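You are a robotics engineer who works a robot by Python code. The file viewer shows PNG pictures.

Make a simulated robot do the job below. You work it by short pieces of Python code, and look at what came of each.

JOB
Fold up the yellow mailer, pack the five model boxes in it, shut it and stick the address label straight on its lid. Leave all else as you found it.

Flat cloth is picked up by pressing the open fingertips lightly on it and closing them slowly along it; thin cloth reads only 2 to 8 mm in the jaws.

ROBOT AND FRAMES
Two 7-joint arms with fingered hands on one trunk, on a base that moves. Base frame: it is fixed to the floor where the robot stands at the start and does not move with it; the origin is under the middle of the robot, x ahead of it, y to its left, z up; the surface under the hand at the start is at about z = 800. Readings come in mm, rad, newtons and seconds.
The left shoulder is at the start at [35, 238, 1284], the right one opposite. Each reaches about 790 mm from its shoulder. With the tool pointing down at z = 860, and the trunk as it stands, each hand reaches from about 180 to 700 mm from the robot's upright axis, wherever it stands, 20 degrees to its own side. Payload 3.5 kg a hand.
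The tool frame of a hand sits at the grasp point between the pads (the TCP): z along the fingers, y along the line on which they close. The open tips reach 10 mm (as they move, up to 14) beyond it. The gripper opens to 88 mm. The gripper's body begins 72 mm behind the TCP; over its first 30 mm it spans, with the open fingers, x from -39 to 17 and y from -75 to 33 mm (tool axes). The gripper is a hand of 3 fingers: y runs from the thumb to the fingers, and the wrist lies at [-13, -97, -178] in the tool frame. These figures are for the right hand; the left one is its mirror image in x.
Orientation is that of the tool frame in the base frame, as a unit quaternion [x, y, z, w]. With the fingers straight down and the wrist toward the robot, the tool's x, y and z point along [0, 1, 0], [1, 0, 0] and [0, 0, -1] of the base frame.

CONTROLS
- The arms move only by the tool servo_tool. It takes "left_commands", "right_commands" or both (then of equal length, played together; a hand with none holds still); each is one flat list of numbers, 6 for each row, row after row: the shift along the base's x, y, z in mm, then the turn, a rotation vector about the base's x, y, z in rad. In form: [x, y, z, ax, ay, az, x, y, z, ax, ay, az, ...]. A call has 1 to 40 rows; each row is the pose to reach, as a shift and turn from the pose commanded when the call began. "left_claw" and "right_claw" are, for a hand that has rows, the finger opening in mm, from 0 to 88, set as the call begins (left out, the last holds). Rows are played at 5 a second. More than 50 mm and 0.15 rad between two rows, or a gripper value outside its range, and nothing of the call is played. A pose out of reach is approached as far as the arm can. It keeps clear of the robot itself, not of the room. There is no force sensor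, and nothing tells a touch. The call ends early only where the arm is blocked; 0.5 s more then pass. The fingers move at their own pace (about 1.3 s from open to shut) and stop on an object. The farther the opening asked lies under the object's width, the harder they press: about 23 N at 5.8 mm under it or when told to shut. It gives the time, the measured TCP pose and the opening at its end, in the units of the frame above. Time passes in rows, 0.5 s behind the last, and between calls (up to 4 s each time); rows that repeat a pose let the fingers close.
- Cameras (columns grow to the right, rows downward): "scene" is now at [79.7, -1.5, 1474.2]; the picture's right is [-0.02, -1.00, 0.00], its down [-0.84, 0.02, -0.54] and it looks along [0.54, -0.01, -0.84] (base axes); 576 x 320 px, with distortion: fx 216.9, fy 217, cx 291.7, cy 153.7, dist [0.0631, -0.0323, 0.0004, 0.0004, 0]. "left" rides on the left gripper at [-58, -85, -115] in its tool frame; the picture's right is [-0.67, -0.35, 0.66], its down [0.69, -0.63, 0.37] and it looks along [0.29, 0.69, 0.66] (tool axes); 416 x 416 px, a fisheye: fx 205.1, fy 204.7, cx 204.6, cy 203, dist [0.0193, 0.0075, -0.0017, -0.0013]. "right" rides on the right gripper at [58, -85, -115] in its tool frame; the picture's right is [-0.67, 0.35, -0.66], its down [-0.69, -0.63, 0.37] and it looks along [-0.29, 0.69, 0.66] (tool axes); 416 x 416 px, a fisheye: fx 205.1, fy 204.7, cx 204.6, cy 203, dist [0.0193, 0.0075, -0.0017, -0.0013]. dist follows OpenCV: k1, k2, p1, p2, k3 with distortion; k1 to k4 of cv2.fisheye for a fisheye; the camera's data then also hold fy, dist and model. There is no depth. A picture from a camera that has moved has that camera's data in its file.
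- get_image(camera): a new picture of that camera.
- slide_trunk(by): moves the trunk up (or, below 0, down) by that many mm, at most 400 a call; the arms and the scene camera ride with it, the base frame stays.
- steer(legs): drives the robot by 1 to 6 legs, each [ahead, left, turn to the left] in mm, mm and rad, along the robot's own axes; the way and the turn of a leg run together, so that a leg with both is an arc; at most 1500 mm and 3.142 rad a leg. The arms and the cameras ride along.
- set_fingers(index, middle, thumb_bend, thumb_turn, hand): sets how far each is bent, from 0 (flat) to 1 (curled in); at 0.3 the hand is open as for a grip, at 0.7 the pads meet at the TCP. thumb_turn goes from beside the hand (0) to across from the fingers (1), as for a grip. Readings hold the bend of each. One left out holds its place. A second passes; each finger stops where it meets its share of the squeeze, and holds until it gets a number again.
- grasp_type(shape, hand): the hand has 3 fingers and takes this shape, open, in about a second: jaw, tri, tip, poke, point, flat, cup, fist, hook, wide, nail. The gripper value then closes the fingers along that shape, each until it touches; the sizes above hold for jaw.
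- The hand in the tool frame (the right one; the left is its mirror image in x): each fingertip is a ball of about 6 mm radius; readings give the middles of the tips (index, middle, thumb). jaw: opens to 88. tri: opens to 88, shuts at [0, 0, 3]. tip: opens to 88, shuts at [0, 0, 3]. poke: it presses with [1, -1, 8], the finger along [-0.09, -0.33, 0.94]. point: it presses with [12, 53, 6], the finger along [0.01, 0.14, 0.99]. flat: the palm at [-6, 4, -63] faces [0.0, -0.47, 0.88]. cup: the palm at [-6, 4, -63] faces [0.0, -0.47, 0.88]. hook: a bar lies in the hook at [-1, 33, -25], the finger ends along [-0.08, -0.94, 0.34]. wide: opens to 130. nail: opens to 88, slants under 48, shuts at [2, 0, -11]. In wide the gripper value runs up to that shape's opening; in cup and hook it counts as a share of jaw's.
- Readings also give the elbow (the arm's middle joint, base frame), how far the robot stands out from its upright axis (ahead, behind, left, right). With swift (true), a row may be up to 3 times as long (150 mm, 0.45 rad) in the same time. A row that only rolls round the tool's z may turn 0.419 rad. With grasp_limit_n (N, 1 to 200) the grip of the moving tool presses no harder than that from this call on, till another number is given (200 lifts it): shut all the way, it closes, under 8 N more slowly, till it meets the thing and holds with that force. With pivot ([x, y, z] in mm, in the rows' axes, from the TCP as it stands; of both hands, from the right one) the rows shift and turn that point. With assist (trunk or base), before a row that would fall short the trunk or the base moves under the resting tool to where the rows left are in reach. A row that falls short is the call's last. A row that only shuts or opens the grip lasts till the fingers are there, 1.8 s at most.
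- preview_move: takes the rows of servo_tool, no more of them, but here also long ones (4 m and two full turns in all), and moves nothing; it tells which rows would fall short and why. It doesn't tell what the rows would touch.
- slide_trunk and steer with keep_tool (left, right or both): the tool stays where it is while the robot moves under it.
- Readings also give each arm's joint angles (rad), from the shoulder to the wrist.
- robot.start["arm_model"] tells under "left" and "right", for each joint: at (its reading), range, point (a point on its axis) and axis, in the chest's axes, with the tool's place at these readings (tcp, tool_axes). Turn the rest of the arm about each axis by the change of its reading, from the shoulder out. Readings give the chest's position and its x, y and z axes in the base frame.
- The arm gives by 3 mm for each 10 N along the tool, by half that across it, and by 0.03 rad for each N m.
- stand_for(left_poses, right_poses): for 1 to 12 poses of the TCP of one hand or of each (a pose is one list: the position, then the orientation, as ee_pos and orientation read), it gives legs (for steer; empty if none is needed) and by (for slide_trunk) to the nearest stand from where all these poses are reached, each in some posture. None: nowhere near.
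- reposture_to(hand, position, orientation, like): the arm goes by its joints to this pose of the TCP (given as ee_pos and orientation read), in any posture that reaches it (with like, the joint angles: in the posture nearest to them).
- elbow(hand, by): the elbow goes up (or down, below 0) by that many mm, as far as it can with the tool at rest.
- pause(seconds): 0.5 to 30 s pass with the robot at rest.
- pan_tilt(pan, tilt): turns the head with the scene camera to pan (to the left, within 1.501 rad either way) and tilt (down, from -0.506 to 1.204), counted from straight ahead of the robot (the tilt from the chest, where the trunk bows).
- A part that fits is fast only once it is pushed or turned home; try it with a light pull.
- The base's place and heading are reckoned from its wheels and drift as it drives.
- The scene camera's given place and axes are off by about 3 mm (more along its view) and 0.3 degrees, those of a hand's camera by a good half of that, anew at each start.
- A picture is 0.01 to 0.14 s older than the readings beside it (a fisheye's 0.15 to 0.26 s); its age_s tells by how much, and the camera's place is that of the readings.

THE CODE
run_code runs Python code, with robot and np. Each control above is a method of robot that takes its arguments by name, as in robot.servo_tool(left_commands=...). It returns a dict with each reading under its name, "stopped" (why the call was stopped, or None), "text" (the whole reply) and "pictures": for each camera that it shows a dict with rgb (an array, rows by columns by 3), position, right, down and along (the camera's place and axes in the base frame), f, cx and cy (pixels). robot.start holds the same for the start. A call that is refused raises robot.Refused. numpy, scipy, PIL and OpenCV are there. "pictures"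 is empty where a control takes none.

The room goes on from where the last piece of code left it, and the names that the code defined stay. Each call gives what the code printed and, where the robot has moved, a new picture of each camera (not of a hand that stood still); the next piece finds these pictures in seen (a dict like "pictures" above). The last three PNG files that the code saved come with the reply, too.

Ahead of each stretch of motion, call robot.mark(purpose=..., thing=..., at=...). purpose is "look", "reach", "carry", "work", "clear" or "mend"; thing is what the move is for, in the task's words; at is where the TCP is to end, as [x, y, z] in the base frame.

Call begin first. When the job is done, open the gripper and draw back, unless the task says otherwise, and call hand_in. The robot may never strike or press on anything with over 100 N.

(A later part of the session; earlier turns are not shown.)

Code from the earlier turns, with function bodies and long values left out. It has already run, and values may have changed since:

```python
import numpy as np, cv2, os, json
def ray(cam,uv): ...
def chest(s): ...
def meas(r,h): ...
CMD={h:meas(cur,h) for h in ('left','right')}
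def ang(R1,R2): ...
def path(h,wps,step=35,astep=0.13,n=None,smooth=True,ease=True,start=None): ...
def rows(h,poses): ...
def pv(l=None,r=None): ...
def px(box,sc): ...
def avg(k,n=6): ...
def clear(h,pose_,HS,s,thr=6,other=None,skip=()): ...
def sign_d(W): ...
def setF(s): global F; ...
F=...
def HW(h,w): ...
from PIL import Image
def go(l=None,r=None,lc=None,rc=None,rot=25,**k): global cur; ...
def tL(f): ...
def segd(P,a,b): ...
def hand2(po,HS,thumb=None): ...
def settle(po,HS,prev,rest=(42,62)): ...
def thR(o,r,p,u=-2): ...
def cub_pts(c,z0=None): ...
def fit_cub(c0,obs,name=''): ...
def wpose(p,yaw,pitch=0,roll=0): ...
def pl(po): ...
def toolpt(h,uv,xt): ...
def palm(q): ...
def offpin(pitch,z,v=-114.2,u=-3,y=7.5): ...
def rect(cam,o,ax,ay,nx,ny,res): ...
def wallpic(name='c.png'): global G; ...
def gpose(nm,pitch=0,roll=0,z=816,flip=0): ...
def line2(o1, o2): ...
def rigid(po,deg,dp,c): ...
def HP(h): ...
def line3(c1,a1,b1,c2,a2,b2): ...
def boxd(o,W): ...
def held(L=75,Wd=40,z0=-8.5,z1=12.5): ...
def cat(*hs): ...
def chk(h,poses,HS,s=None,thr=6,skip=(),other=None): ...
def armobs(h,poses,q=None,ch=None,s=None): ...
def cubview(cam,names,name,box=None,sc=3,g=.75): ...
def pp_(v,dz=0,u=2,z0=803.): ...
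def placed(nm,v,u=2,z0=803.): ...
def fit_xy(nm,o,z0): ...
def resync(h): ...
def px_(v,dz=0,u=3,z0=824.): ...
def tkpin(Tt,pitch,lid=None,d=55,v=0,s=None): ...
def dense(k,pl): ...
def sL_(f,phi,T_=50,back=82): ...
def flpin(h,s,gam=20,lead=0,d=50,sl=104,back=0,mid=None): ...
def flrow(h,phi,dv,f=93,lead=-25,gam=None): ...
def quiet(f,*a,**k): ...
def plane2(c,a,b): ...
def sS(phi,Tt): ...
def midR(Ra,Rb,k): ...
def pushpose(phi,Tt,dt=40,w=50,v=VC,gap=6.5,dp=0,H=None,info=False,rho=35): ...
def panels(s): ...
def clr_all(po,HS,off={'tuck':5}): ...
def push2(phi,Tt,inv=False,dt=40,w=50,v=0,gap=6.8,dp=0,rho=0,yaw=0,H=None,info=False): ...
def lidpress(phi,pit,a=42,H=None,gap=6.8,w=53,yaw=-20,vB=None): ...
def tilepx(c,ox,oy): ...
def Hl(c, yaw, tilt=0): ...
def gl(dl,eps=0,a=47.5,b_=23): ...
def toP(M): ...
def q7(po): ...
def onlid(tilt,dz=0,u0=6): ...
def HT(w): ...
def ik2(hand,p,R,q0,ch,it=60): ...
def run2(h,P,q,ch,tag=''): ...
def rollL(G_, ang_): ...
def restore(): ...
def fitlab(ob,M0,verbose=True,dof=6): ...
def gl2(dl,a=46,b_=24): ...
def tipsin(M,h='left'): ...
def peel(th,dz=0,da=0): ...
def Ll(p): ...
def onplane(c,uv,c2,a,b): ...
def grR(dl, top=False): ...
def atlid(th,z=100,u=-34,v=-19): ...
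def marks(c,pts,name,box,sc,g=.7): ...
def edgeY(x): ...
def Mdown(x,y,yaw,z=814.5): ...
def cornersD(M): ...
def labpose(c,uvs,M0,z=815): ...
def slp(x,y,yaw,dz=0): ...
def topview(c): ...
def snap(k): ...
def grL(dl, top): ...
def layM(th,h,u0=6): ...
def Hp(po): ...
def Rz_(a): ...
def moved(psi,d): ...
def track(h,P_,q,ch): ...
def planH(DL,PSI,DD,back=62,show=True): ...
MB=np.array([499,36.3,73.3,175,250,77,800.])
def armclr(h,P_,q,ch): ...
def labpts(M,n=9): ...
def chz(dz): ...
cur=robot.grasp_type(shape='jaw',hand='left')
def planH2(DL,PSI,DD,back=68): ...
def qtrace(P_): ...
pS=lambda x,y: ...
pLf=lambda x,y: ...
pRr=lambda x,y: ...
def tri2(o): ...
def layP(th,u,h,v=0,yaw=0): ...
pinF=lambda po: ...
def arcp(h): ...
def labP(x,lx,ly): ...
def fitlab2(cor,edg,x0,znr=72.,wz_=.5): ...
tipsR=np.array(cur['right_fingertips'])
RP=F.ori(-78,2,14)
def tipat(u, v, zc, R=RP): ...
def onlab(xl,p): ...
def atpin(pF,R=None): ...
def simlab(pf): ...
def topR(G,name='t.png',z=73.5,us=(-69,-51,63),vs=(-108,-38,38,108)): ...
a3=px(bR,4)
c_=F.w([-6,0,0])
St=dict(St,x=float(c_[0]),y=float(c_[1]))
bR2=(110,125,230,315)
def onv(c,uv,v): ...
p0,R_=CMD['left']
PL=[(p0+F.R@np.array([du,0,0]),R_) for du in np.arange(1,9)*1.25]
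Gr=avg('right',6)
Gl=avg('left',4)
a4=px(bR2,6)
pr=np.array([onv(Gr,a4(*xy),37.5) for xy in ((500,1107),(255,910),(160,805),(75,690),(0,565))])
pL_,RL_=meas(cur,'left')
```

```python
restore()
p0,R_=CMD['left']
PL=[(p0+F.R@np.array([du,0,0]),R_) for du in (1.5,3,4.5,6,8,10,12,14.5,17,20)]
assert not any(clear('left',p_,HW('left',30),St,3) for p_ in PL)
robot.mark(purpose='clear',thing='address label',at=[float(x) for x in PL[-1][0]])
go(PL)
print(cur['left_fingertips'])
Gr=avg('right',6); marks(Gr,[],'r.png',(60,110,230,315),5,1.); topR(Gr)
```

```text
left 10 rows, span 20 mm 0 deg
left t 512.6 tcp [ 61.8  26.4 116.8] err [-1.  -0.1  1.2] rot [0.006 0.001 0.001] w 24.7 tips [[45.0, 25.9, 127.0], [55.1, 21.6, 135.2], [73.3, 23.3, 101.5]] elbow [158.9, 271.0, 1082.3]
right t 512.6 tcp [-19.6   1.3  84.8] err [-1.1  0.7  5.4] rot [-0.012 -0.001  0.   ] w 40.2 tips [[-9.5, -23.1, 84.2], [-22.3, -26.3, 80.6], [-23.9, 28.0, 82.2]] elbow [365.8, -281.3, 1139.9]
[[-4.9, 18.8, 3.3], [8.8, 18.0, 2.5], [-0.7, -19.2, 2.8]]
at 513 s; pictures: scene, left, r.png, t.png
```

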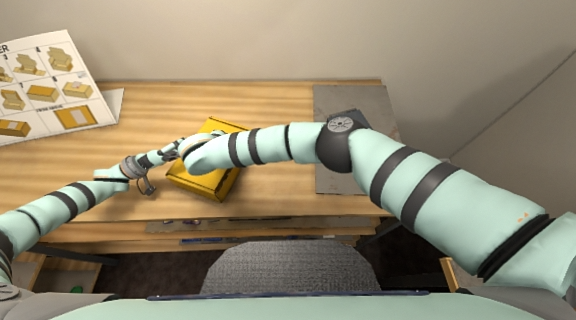

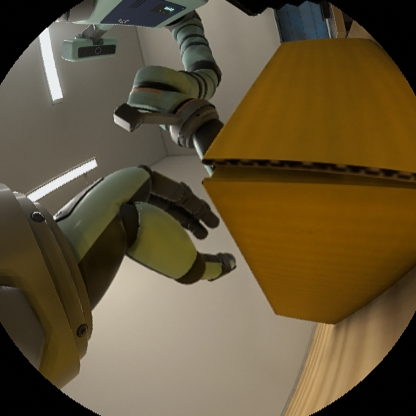

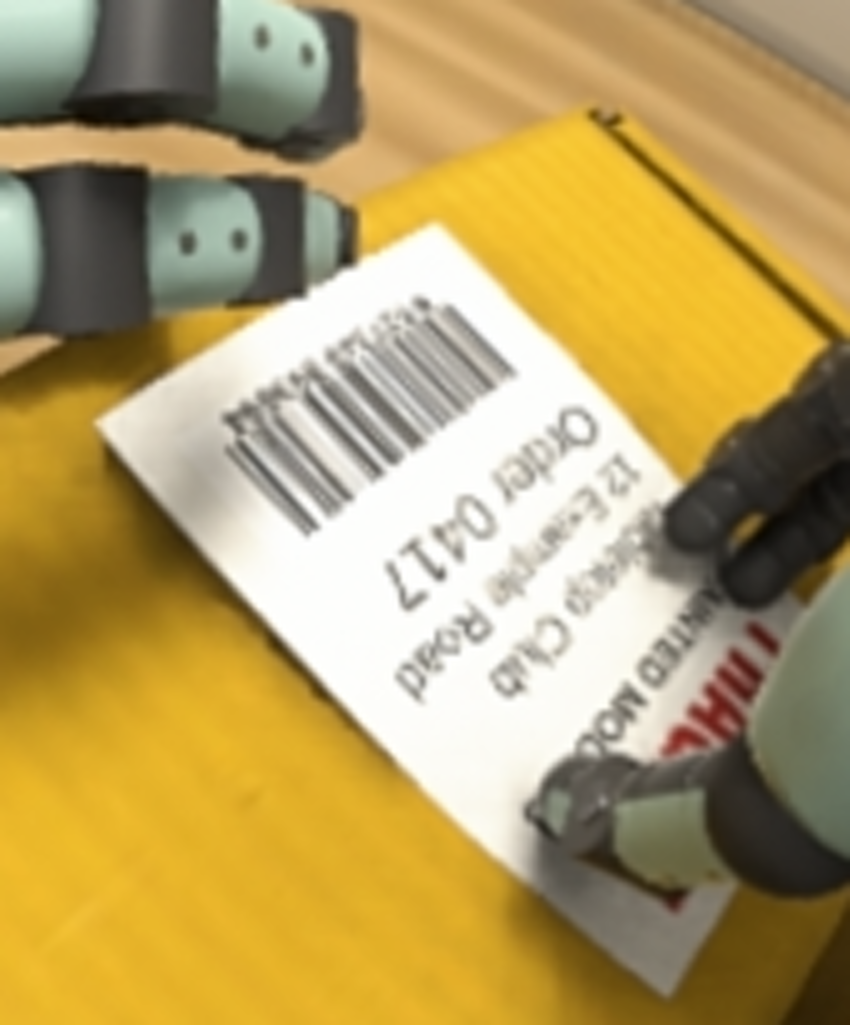

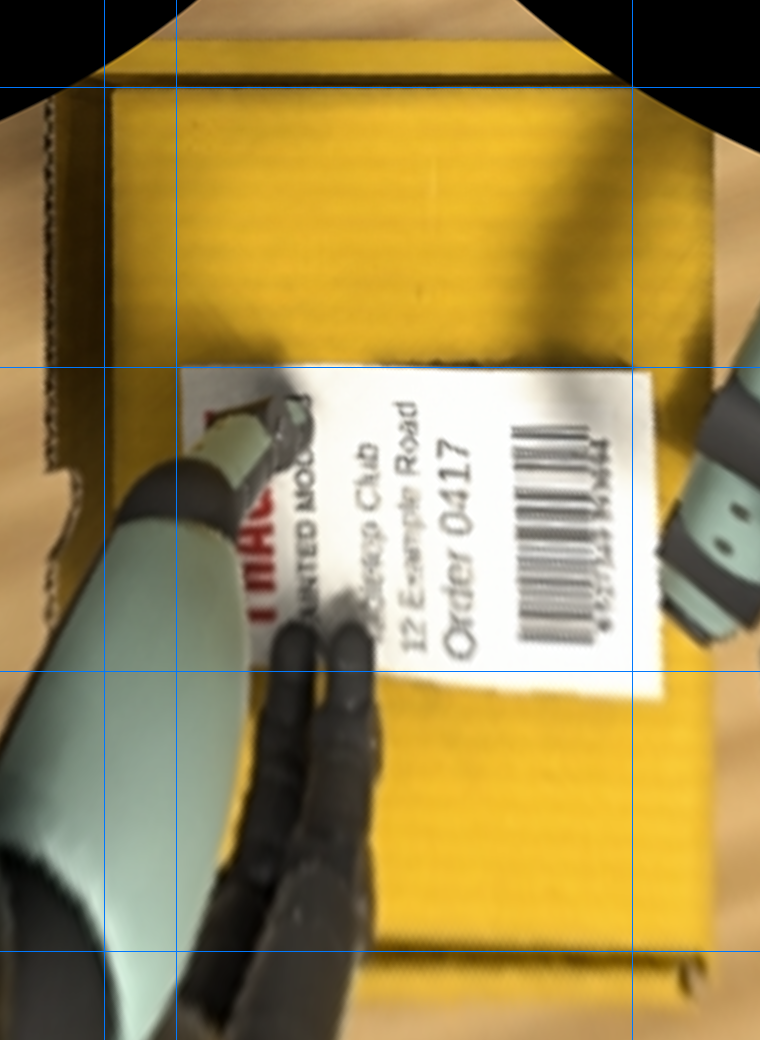

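```python
restore()
p0,R_=CMD['left']
def dabs(R1,R2):
    return ([tipat(-22,0,84),tipat(-12,0,92,midR(RP,R1,.4)),tipat(1,0,92,R1),tipat(7,0,86,R1),tipat(7,0,80,R1),tipat(7,0,77,R1),tipat(7,0,77,R1),
             tipat(7,0,85,R1),tipat(18,0,95,midR(R1,R2,.35)),tipat(34,0,97,midR(R1,R2,.75)),tipat(45,0,92,R2),tipat(47,0,86,R2),tipat(47,0,81,R2),tipat(47,0,78,R2),tipat(47,0,78,R2)])
qR0=np.array(cur['right_joint angles']); ch0=chest(cur)
for nm,R1,R2 in (('same',RP,RP),('lean',F.ori(-75,2,18),F.ori(-70,2,24))):
    PR=dabs(R1,R2); a=track('right',PR,qR0,ch0); print(nm,'err %.0f m %.2f r %.0f..%.0f dq %.2f'%a[1:6],((F.R.T@R2@tipsR.T).T).round(1).tolist())
    print('  ',robot.preview_move(right_commands=rows('right',PR))['text'].split('\n')[0][:200])
PL=path('left',[(p0+F.R@np.array([32,12,22]),R_),(p0+F.R@np.array([95,55,95]),R_)],n=9)
print(PL[-1][0].round(),'sign',[int(sign_d(HW('left',60)[0]@b[1].T+b[0]).min()) for b in PL])
```

```text
same err 160 m 0.02 r 541..590 dq 0.20 [[10.1, -24.4, -0.9], [-2.8, -27.6, -4.5], [-4.3, 26.3, -4.3]]
   right hand would fall short: row 4, 5, 6, 7, 8, 9, 10, 11, 12, 13, 14, 15 (row 4: the arm would meet the robot's body; short by 9.0 mm and 0.0 rad; no clear posture reaches the last pose from here; it
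lean err 0 m 0.03 r 541..578 dq 0.12 [[13.7, -22.6, -0.0], [2.2, -27.4, -5.8], [-7.5, 25.6, -4.1]]
   right hand would fall short: row 11, 12, 13, 14, 15 (row 11: the arm would meet the robot's body; short by 9.0 mm and 0.017 rad; the last pose is in reach with the trunk moved by -100.0 mm; with assis
[ 464.  229. 1011.] sign [287, 277, 269, 263, 258, 255, 252, 252, 252]
at 513 s; pictures: scene
```

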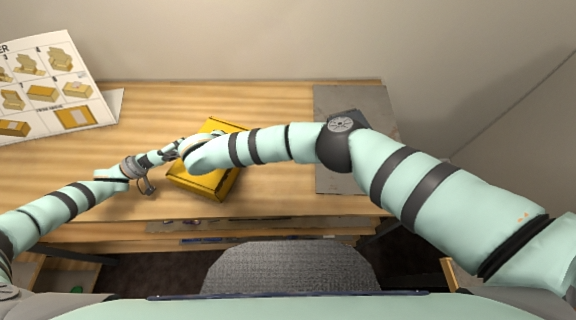

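```python
def levelR(yaw,roll):
    best=min(np.arange(-6,10,.25),key=lambda p_:abs((F.ori(yaw,p_,roll)@(tipsR[1]-tipsR[2]))[2])); return F.ori(yaw,best,roll)
for (y1,r1),(y2,r2) in (((-72,21),(-64,30)),((-70,22),(-60,30)),((-72,24),(-66,36))):
    R1,R2=levelR(y1,r1),levelR(y2,r2); PR=dabs(R1,R2)
    st=max(ang(a_[1],b[1]) for a_,b in zip([CMD['right']]+PR,PR))
    a=track('right',PR,qR0,ch0); print(y2,r2,'err %.0f m %.2f r %.0f..%.0f dq %.2f'%a[1:6],'step %.2f'%st,((F.R.T@R2@tipsR.T).T).round(1).tolist())
    print('  ',robot.preview_move(right_commands=rows('right',PR))['text'].split('\n')[0][:200])
    chk('right',PR[-1:],HW('right',40),St,6)
```

```text
-64 30 err 0 m 0.14 r 538..566 dq 0.15 step 0.10 [[15.3, -21.4, 1.8], [5.0, -27.1, -5.3], [-9.0, 25.0, -5.2]]
   every row is in reach
  row 1 {'mi2-lid-': -3.7, 'th2-lid-': -2.2, 'ix2-lid-': 3.1}
-60 30 err 0 m 0.16 r 534..565 dq 0.16 step 0.12 [[16.8, -20.3, 1.8], [6.9, -26.7, -5.3], [-10.7, 24.3, -5.2]]
   every row is in reach
  row 1 {'mi2-lid-': -3.7, 'th2-lid-': -2.2, 'ix2-lid-': 3.1}
-66 36 err 0 m 0.16 r 532..561 dq 0.15 step 0.12 [[14.0, -22.2, 2.8], [4.3, -27.2, -5.4], [-7.2, 25.5, -5.4]]
   every row is in reach
  row 1 {'mi2-lid-': -3.7, 'th2-lid-': -2.4, 'ix2-lid-': 4.4}
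at 513 s; pictures: scene
```

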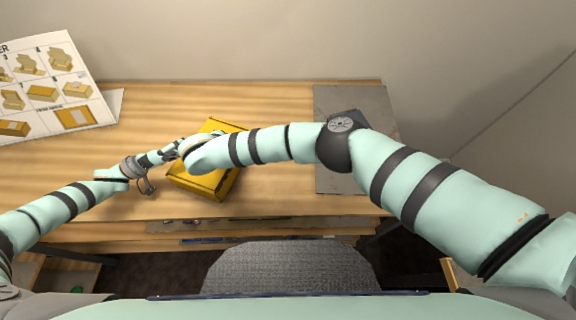

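```python
restore()
R1,R2=levelR(-72,21),levelR(-64,30); PRall=dabs(R1,R2)
PR=[tipat(-22,0,79.5)]+PRall[:7]; PL=path('left',[(p0+F.R@np.array([32,12,22]),R_),(p0+F.R@np.array([95,55,95]),R_)],n=len(PR))
chk('left',PL,HW('left',60),St,8,other=lambda i:(PR[i],HW('right',40)))
t=pv(PL,PR); assert 'short' not in t
robot.mark(purpose='work',thing='address label',at=[float(x) for x in PR[-1][0]])
go(PL,PR,lc=40)
Gr=avg('right',6); marks(Gr,[],'r.png',(60,110,260,345),4,1.); topR(Gr)
```

```text
preview: every row is in reach
left fingertips at the last pose, as now bent (base frame): [[460.0, 213.0, 1021.0], [468.0, 221.0, 1030.0], [471.0, 239.0, 996.0]]
right fingertips at the last pose, as now bent (base frame): [[526.0, 70.0, 883.0], [527.0, 57.0, 877.0], [473.0, 65.0, 878.0]]
left 8 rows, span 145 mm 0 deg
right 8 rows, span 31 mm 9 deg
left t 514.7 tcp [158.1  82.  212.1] err [0.2 0.4 1.5] rot [0.001 0.001 0.   ] w 39.5 tips [[136.4, 82.1, 227.9], [145.5, 75.5, 236.6], [175.1, 78.4, 191.2]] elbow [129.4, 309.7, 1156.8]
right t 514.7 tcp [ 9.7  2.  86.5] err [-0.2  1.   4.7] rot [-0.003 -0.005 -0.   ] w 40.2 tips [[22.3, -21.2, 87.0], [10.5, -25.7, 81.8], [3.7, 27.8, 82.0]] elbow [369.4, -282.9, 1139.5]
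at 515 s; pictures: scene, right, left, r.png, t.png
```

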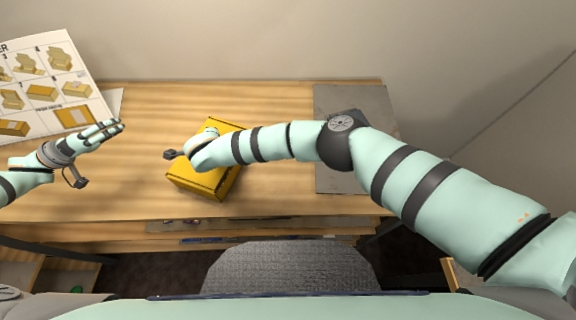

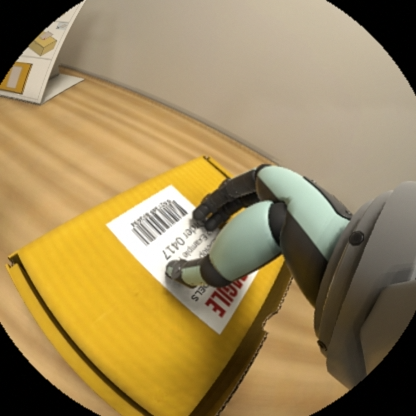

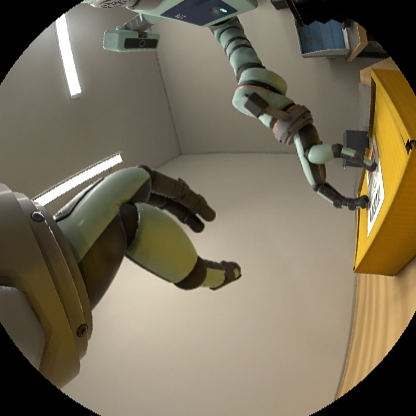

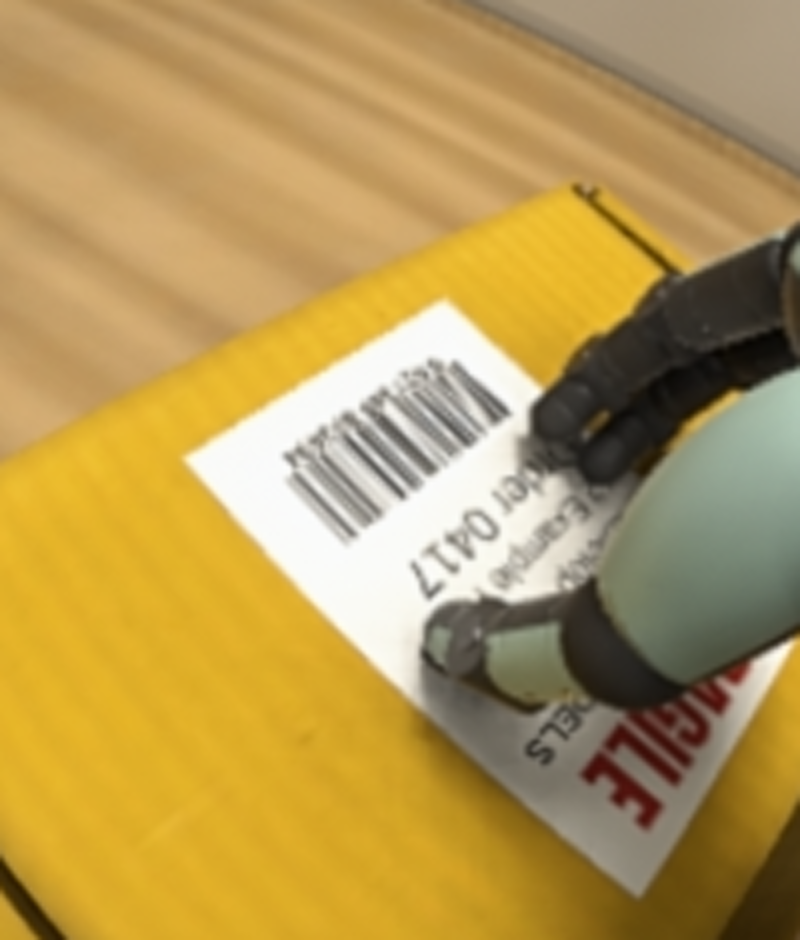

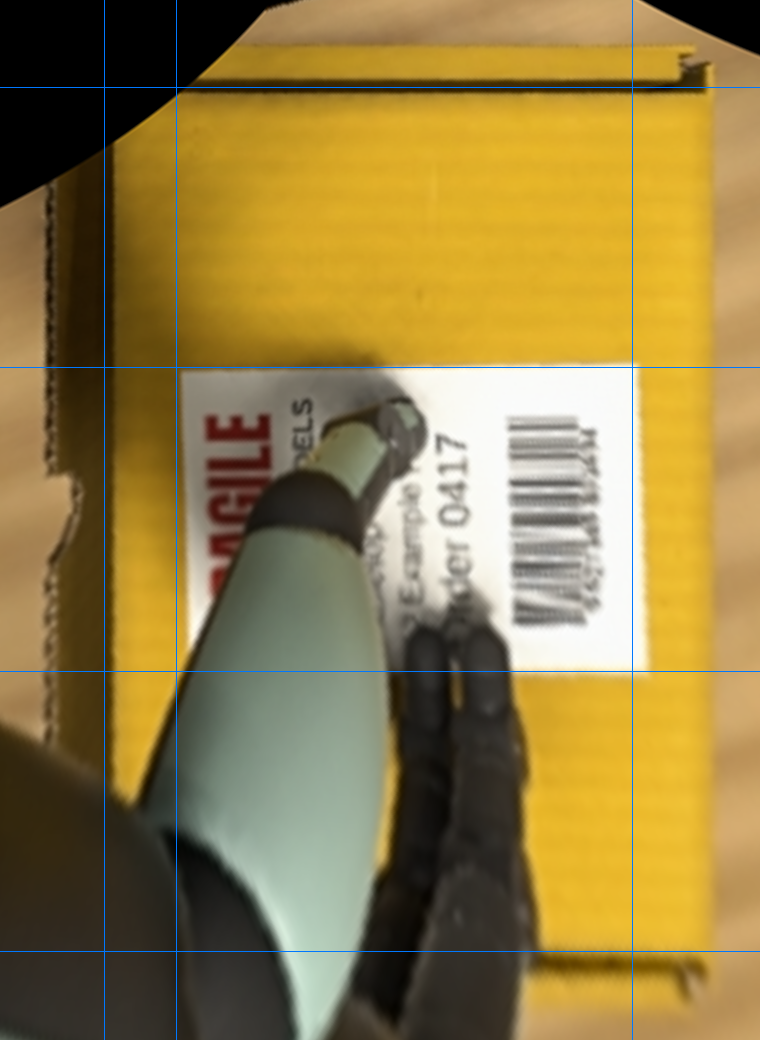

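```python
restore()
PR=[tipat(7,0,81,R1)]+[tipat(9,0,88,R1),tipat(20,0,95,midR(R1,R2,.35)),tipat(35,0,96,midR(R1,R2,.75)),tipat(46,0,91,R2),tipat(48,0,85,R2),tipat(48,0,81,R2),tipat(48,0,78.5,R2),tipat(48,0,78.5,R2)]
t=pv(r=PR); assert 'short' not in t
robot.mark(purpose='work',thing='address label',at=[float(x) for x in PR[-1][0]])
go(r=PR)
Gr=avg('right',6); Gl=avg('left',6); topR(Gr); marks(Gl,[],'l.png',(330,60,416,290),5,.8)
```

```text
preview: every row is in reach
right fingertips at the last pose, as now bent (base frame): [[536.0, 112.0, 886.0], [538.0, 100.0, 879.0], [484.0, 102.0, 879.0]]
right 9 rows, span 41 mm 12 deg
left t 516.9 tcp [157.   82.  210.7] err [-0.8  0.4  0.1] rot [-0.     0.001  0.001] w 39.5 tips [[135.4, 82.1, 226.5], [144.5, 75.5, 235.2], [174.0, 78.4, 189.9]] elbow [129.3, 310.2, 1156.4]
right t 516.9 tcp [49.9  2.9 87.5] err [-0.1  1.8  3.8] rot [-0.002 -0.006  0.001] w 40.7 tips [[65.3, -18.5, 89.4], [55.2, -24.3, 83.2], [41.4, 28.0, 82.8]] elbow [355.0, -271.4, 1137.8]
at 517 s; pictures: scene, right, t.png, l.png
```

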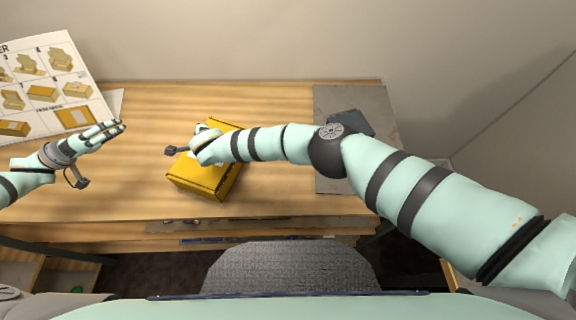

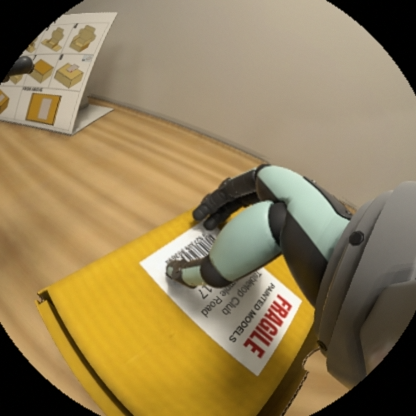

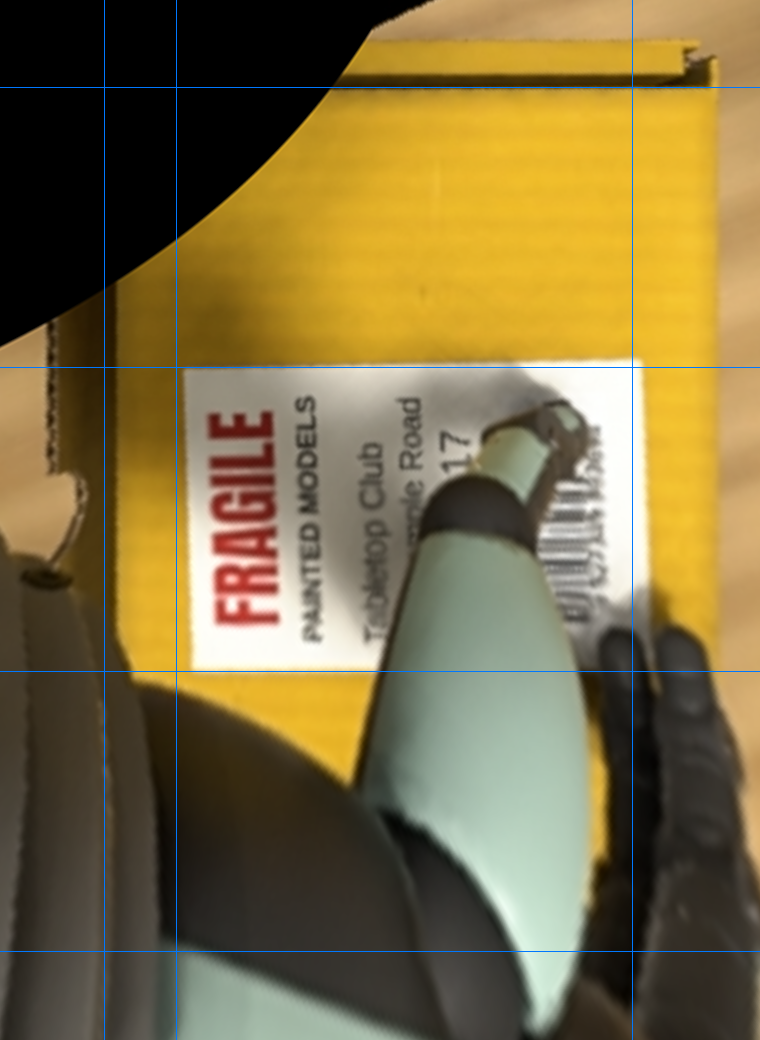

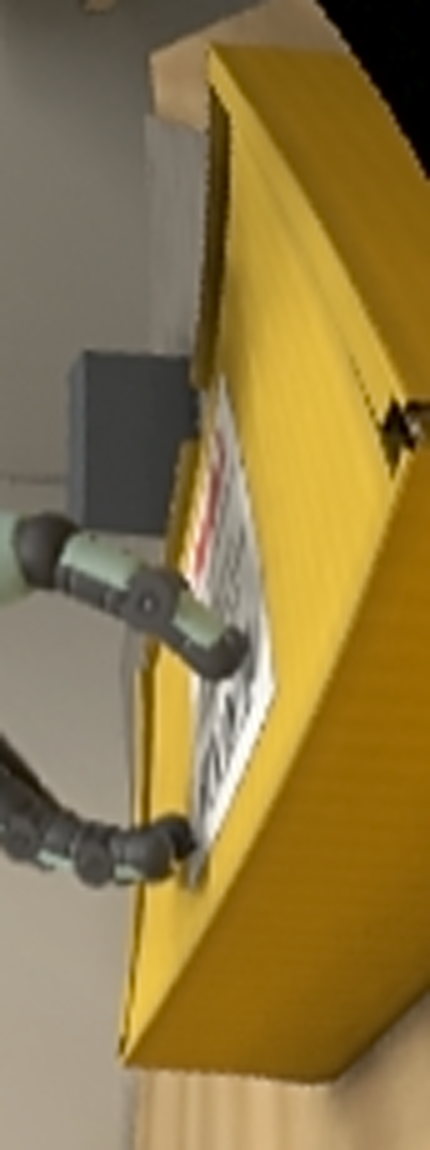

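```python
restore()
Pa=[tipat(48,0,83,R2),tipat(47,0,94,R2),tipat(40,1,112,R2)]
Rend=F.ori(-66,2,12); endR=(np.array([440.,-215,1010]),Rend)
Pb=path('right',[tipat(-20,8,165,midR(R2,Rend,.4)),endR],start=Pa[-1],step=38)
t=pv(r=Pa+Pb); assert 'short' not in t
chk('right',Pb,HW('right',88),St,15)
robot.mark(purpose='clear',thing='yellow mailer',at=[float(x) for x in endR[0]])
go(r=Pa)
go(l=[CMD['left']]*len(Pb),r=Pb,lc=88,rc=88)
```

```text
preview: every row is in reach
right fingertips at the last pose, as now bent (base frame): [[465.0, -206.0, 1009.0], [467.0, -219.0, 1007.0], [413.0, -217.0, 1006.0]]
right 3 rows, span 34 mm 0 deg
left t 518.1 tcp [158.8  81.8 209.4] err [ 0.9  0.2 -1.2] rot [-0.     0.001  0.001] w 39.5 tips [[137.1, 81.9, 225.2], [146.2, 75.3, 233.9], [175.8, 78.1, 188.6]] elbow [129.7, 313.6, 1155.3]
right t 518.1 tcp [ 40.6   1.9 117.4] err [-1.3 -0.2  0.2] rot [ 0.001 -0.002 -0.001] w 39.7 tips [[55.9, -19.6, 119.2], [45.4, -24.3, 112.2], [31.0, 25.9, 113.0]] elbow [379.1, -292.4, 1153.1]
left 11 rows, span 0 mm 0 deg
right 11 rows, span 331 mm 18 deg
left t 520.8 tcp [157.9  82.5 210.3] err [ 0.1  0.9 -0.3] rot [-0.     0.001  0.001] w 82.1 tips [[120.0, 84.1, 242.5], [129.8, 78.1, 252.0], [190.7, 79.3, 172.6]] elbow [130.8, 310.0, 1154.8]
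right t 520.8 tcp [-276.8  -17.9  210.9] err [-1.4  0.6  0.9] rot [-0.003 -0.01   0.001] w 82.6 tips [[-252.9, -60.4, 212.3], [-264.1, -67.2, 208.2], [-297.3, 29.0, 207.8]] elbow [429.1, -545.1, 1249.3]
at 521 s; pictures: scene, right, left
```

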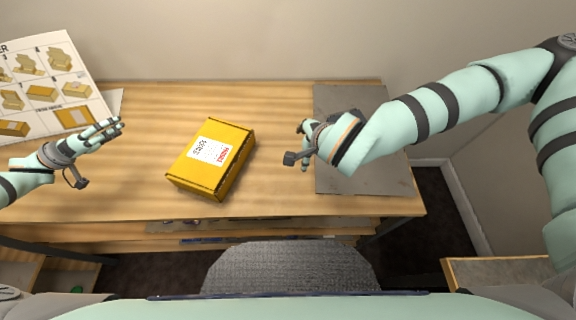

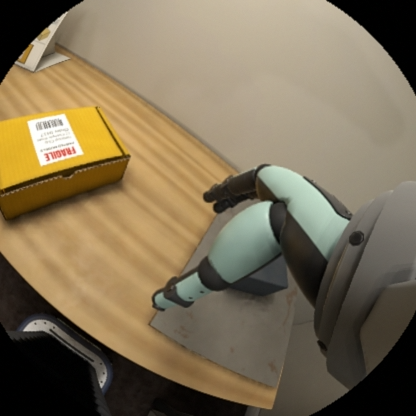

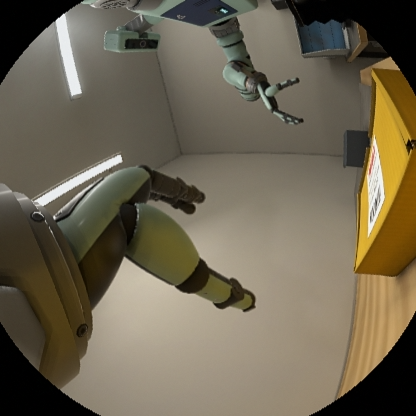

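```python
Gs=avg('scene',8); Gl=avg('left',8); Gr=avg('right',8)
im=rect(Gs,F.w([-110,-140,75]),F.R[:,0],F.R[:,1],880,1120,.25).copy()
# label outline from the rectified scene picture
hsv=cv2.cvtColor(im,cv2.COLOR_RGB2HSV); m=((hsv[...,1]<110)&(hsv[...,2]>170)).astype(np.uint8); m[:300]=0; m[820:]=0; m[:,:190]=0; m[:,750:]=0
m=cv2.morphologyEx(m,cv2.MORPH_CLOSE,np.ones((41,41),np.uint8)); c_=max(cv2.findContours(m,cv2.RETR_EXTERNAL,cv2.CHAIN_APPROX_NONE)[0],key=cv2.contourArea)
(cx_,cy_),(w_,h_),a_=cv2.minAreaRect(c_); print('label centre',round(cx_/4-110,1),round(cy_/4-140,1),'size',round(w_/4,1),round(h_/4,1),'angle',round((a_+45)%90-45,1))
for u in (-68,82): cv2.line(im,(int((u+110)*4),0),(int((u+110)*4),1119),(0,120,255),1)
for v in (-108,108): cv2.line(im,(0,int((v+140)*4)),(879,int((v+140)*4)),(0,120,255),1)
Image.fromarray(im[::-1]).save('s.png')
marks(Gl,[],'l.png',(335,55,416,290),5,.8); marks(Gr,[],'r.png',(0,90,145,235),7,.9)
```

```text
label centre 7.3 1.9 size 120.2 80.4 angle 1.1
at 521 s; pictures: s.png, l.png, r.png
```

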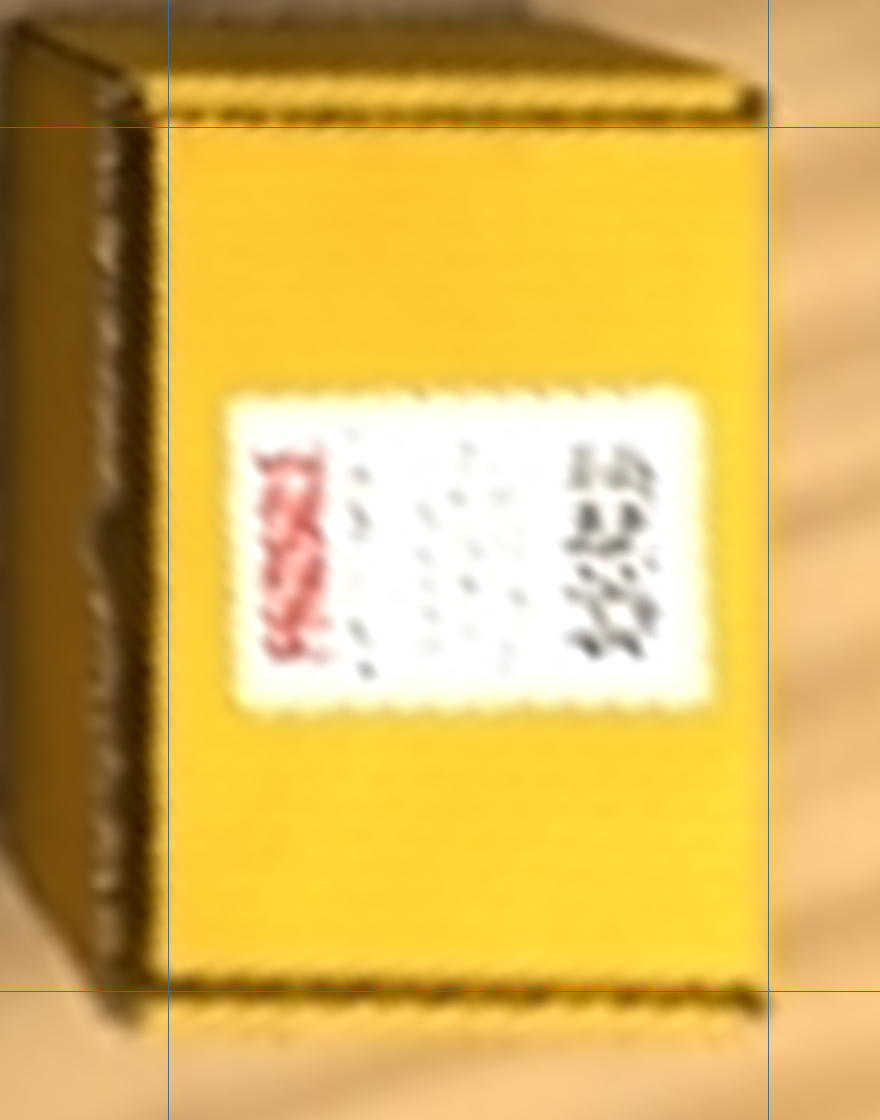

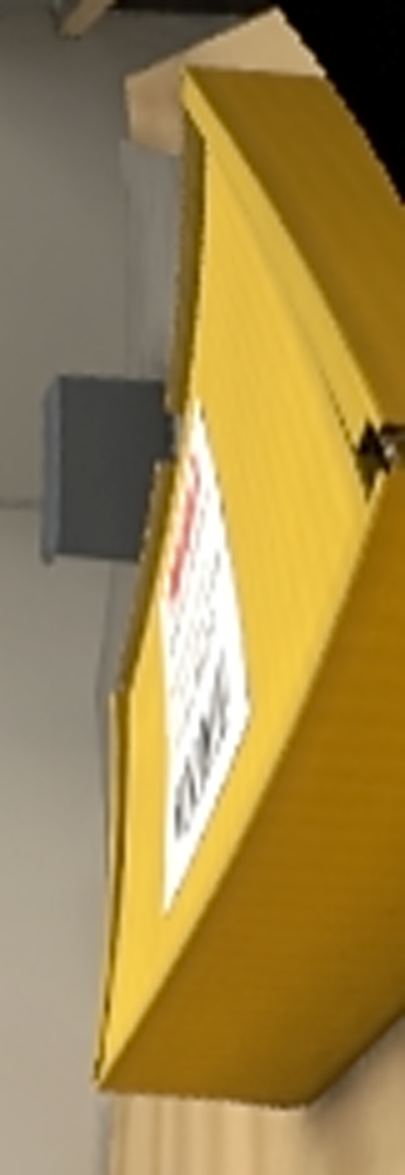

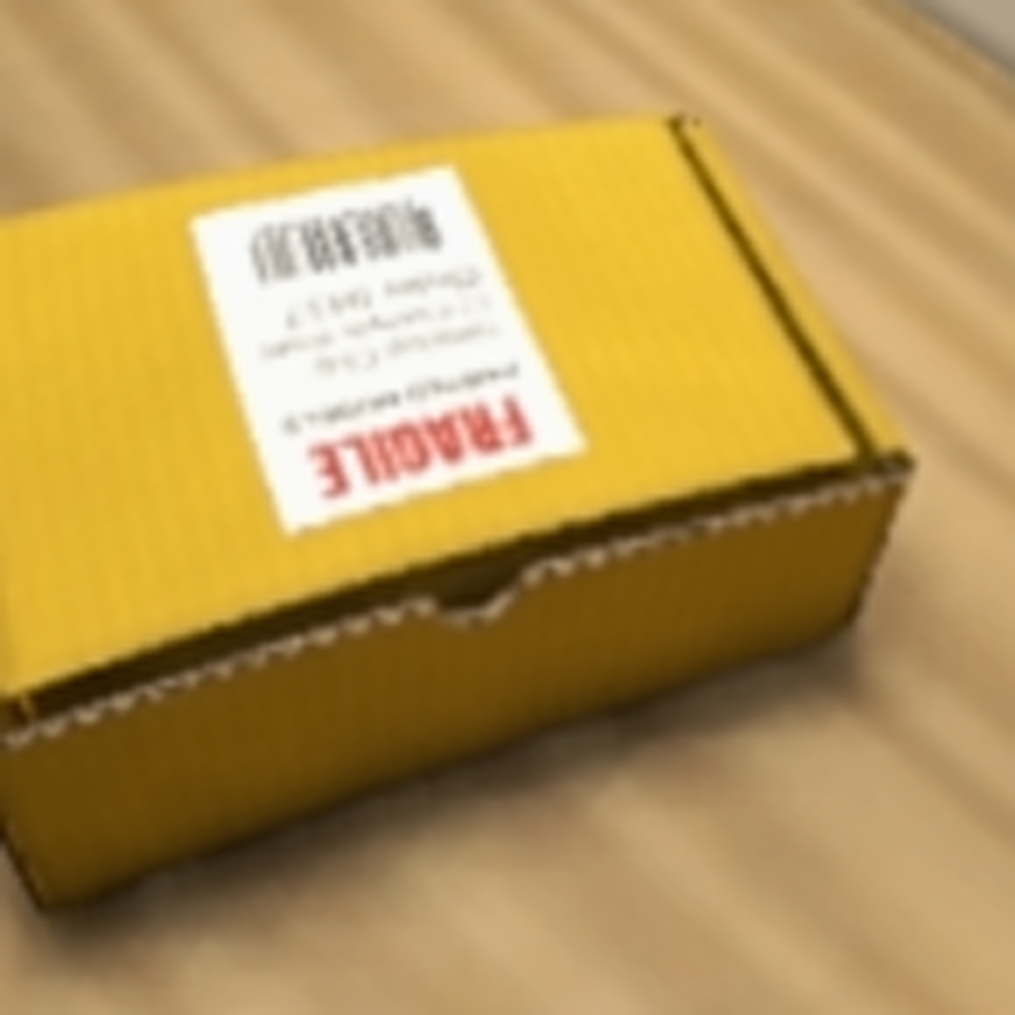

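Request:
hand_in()

```text
Handed in.
```

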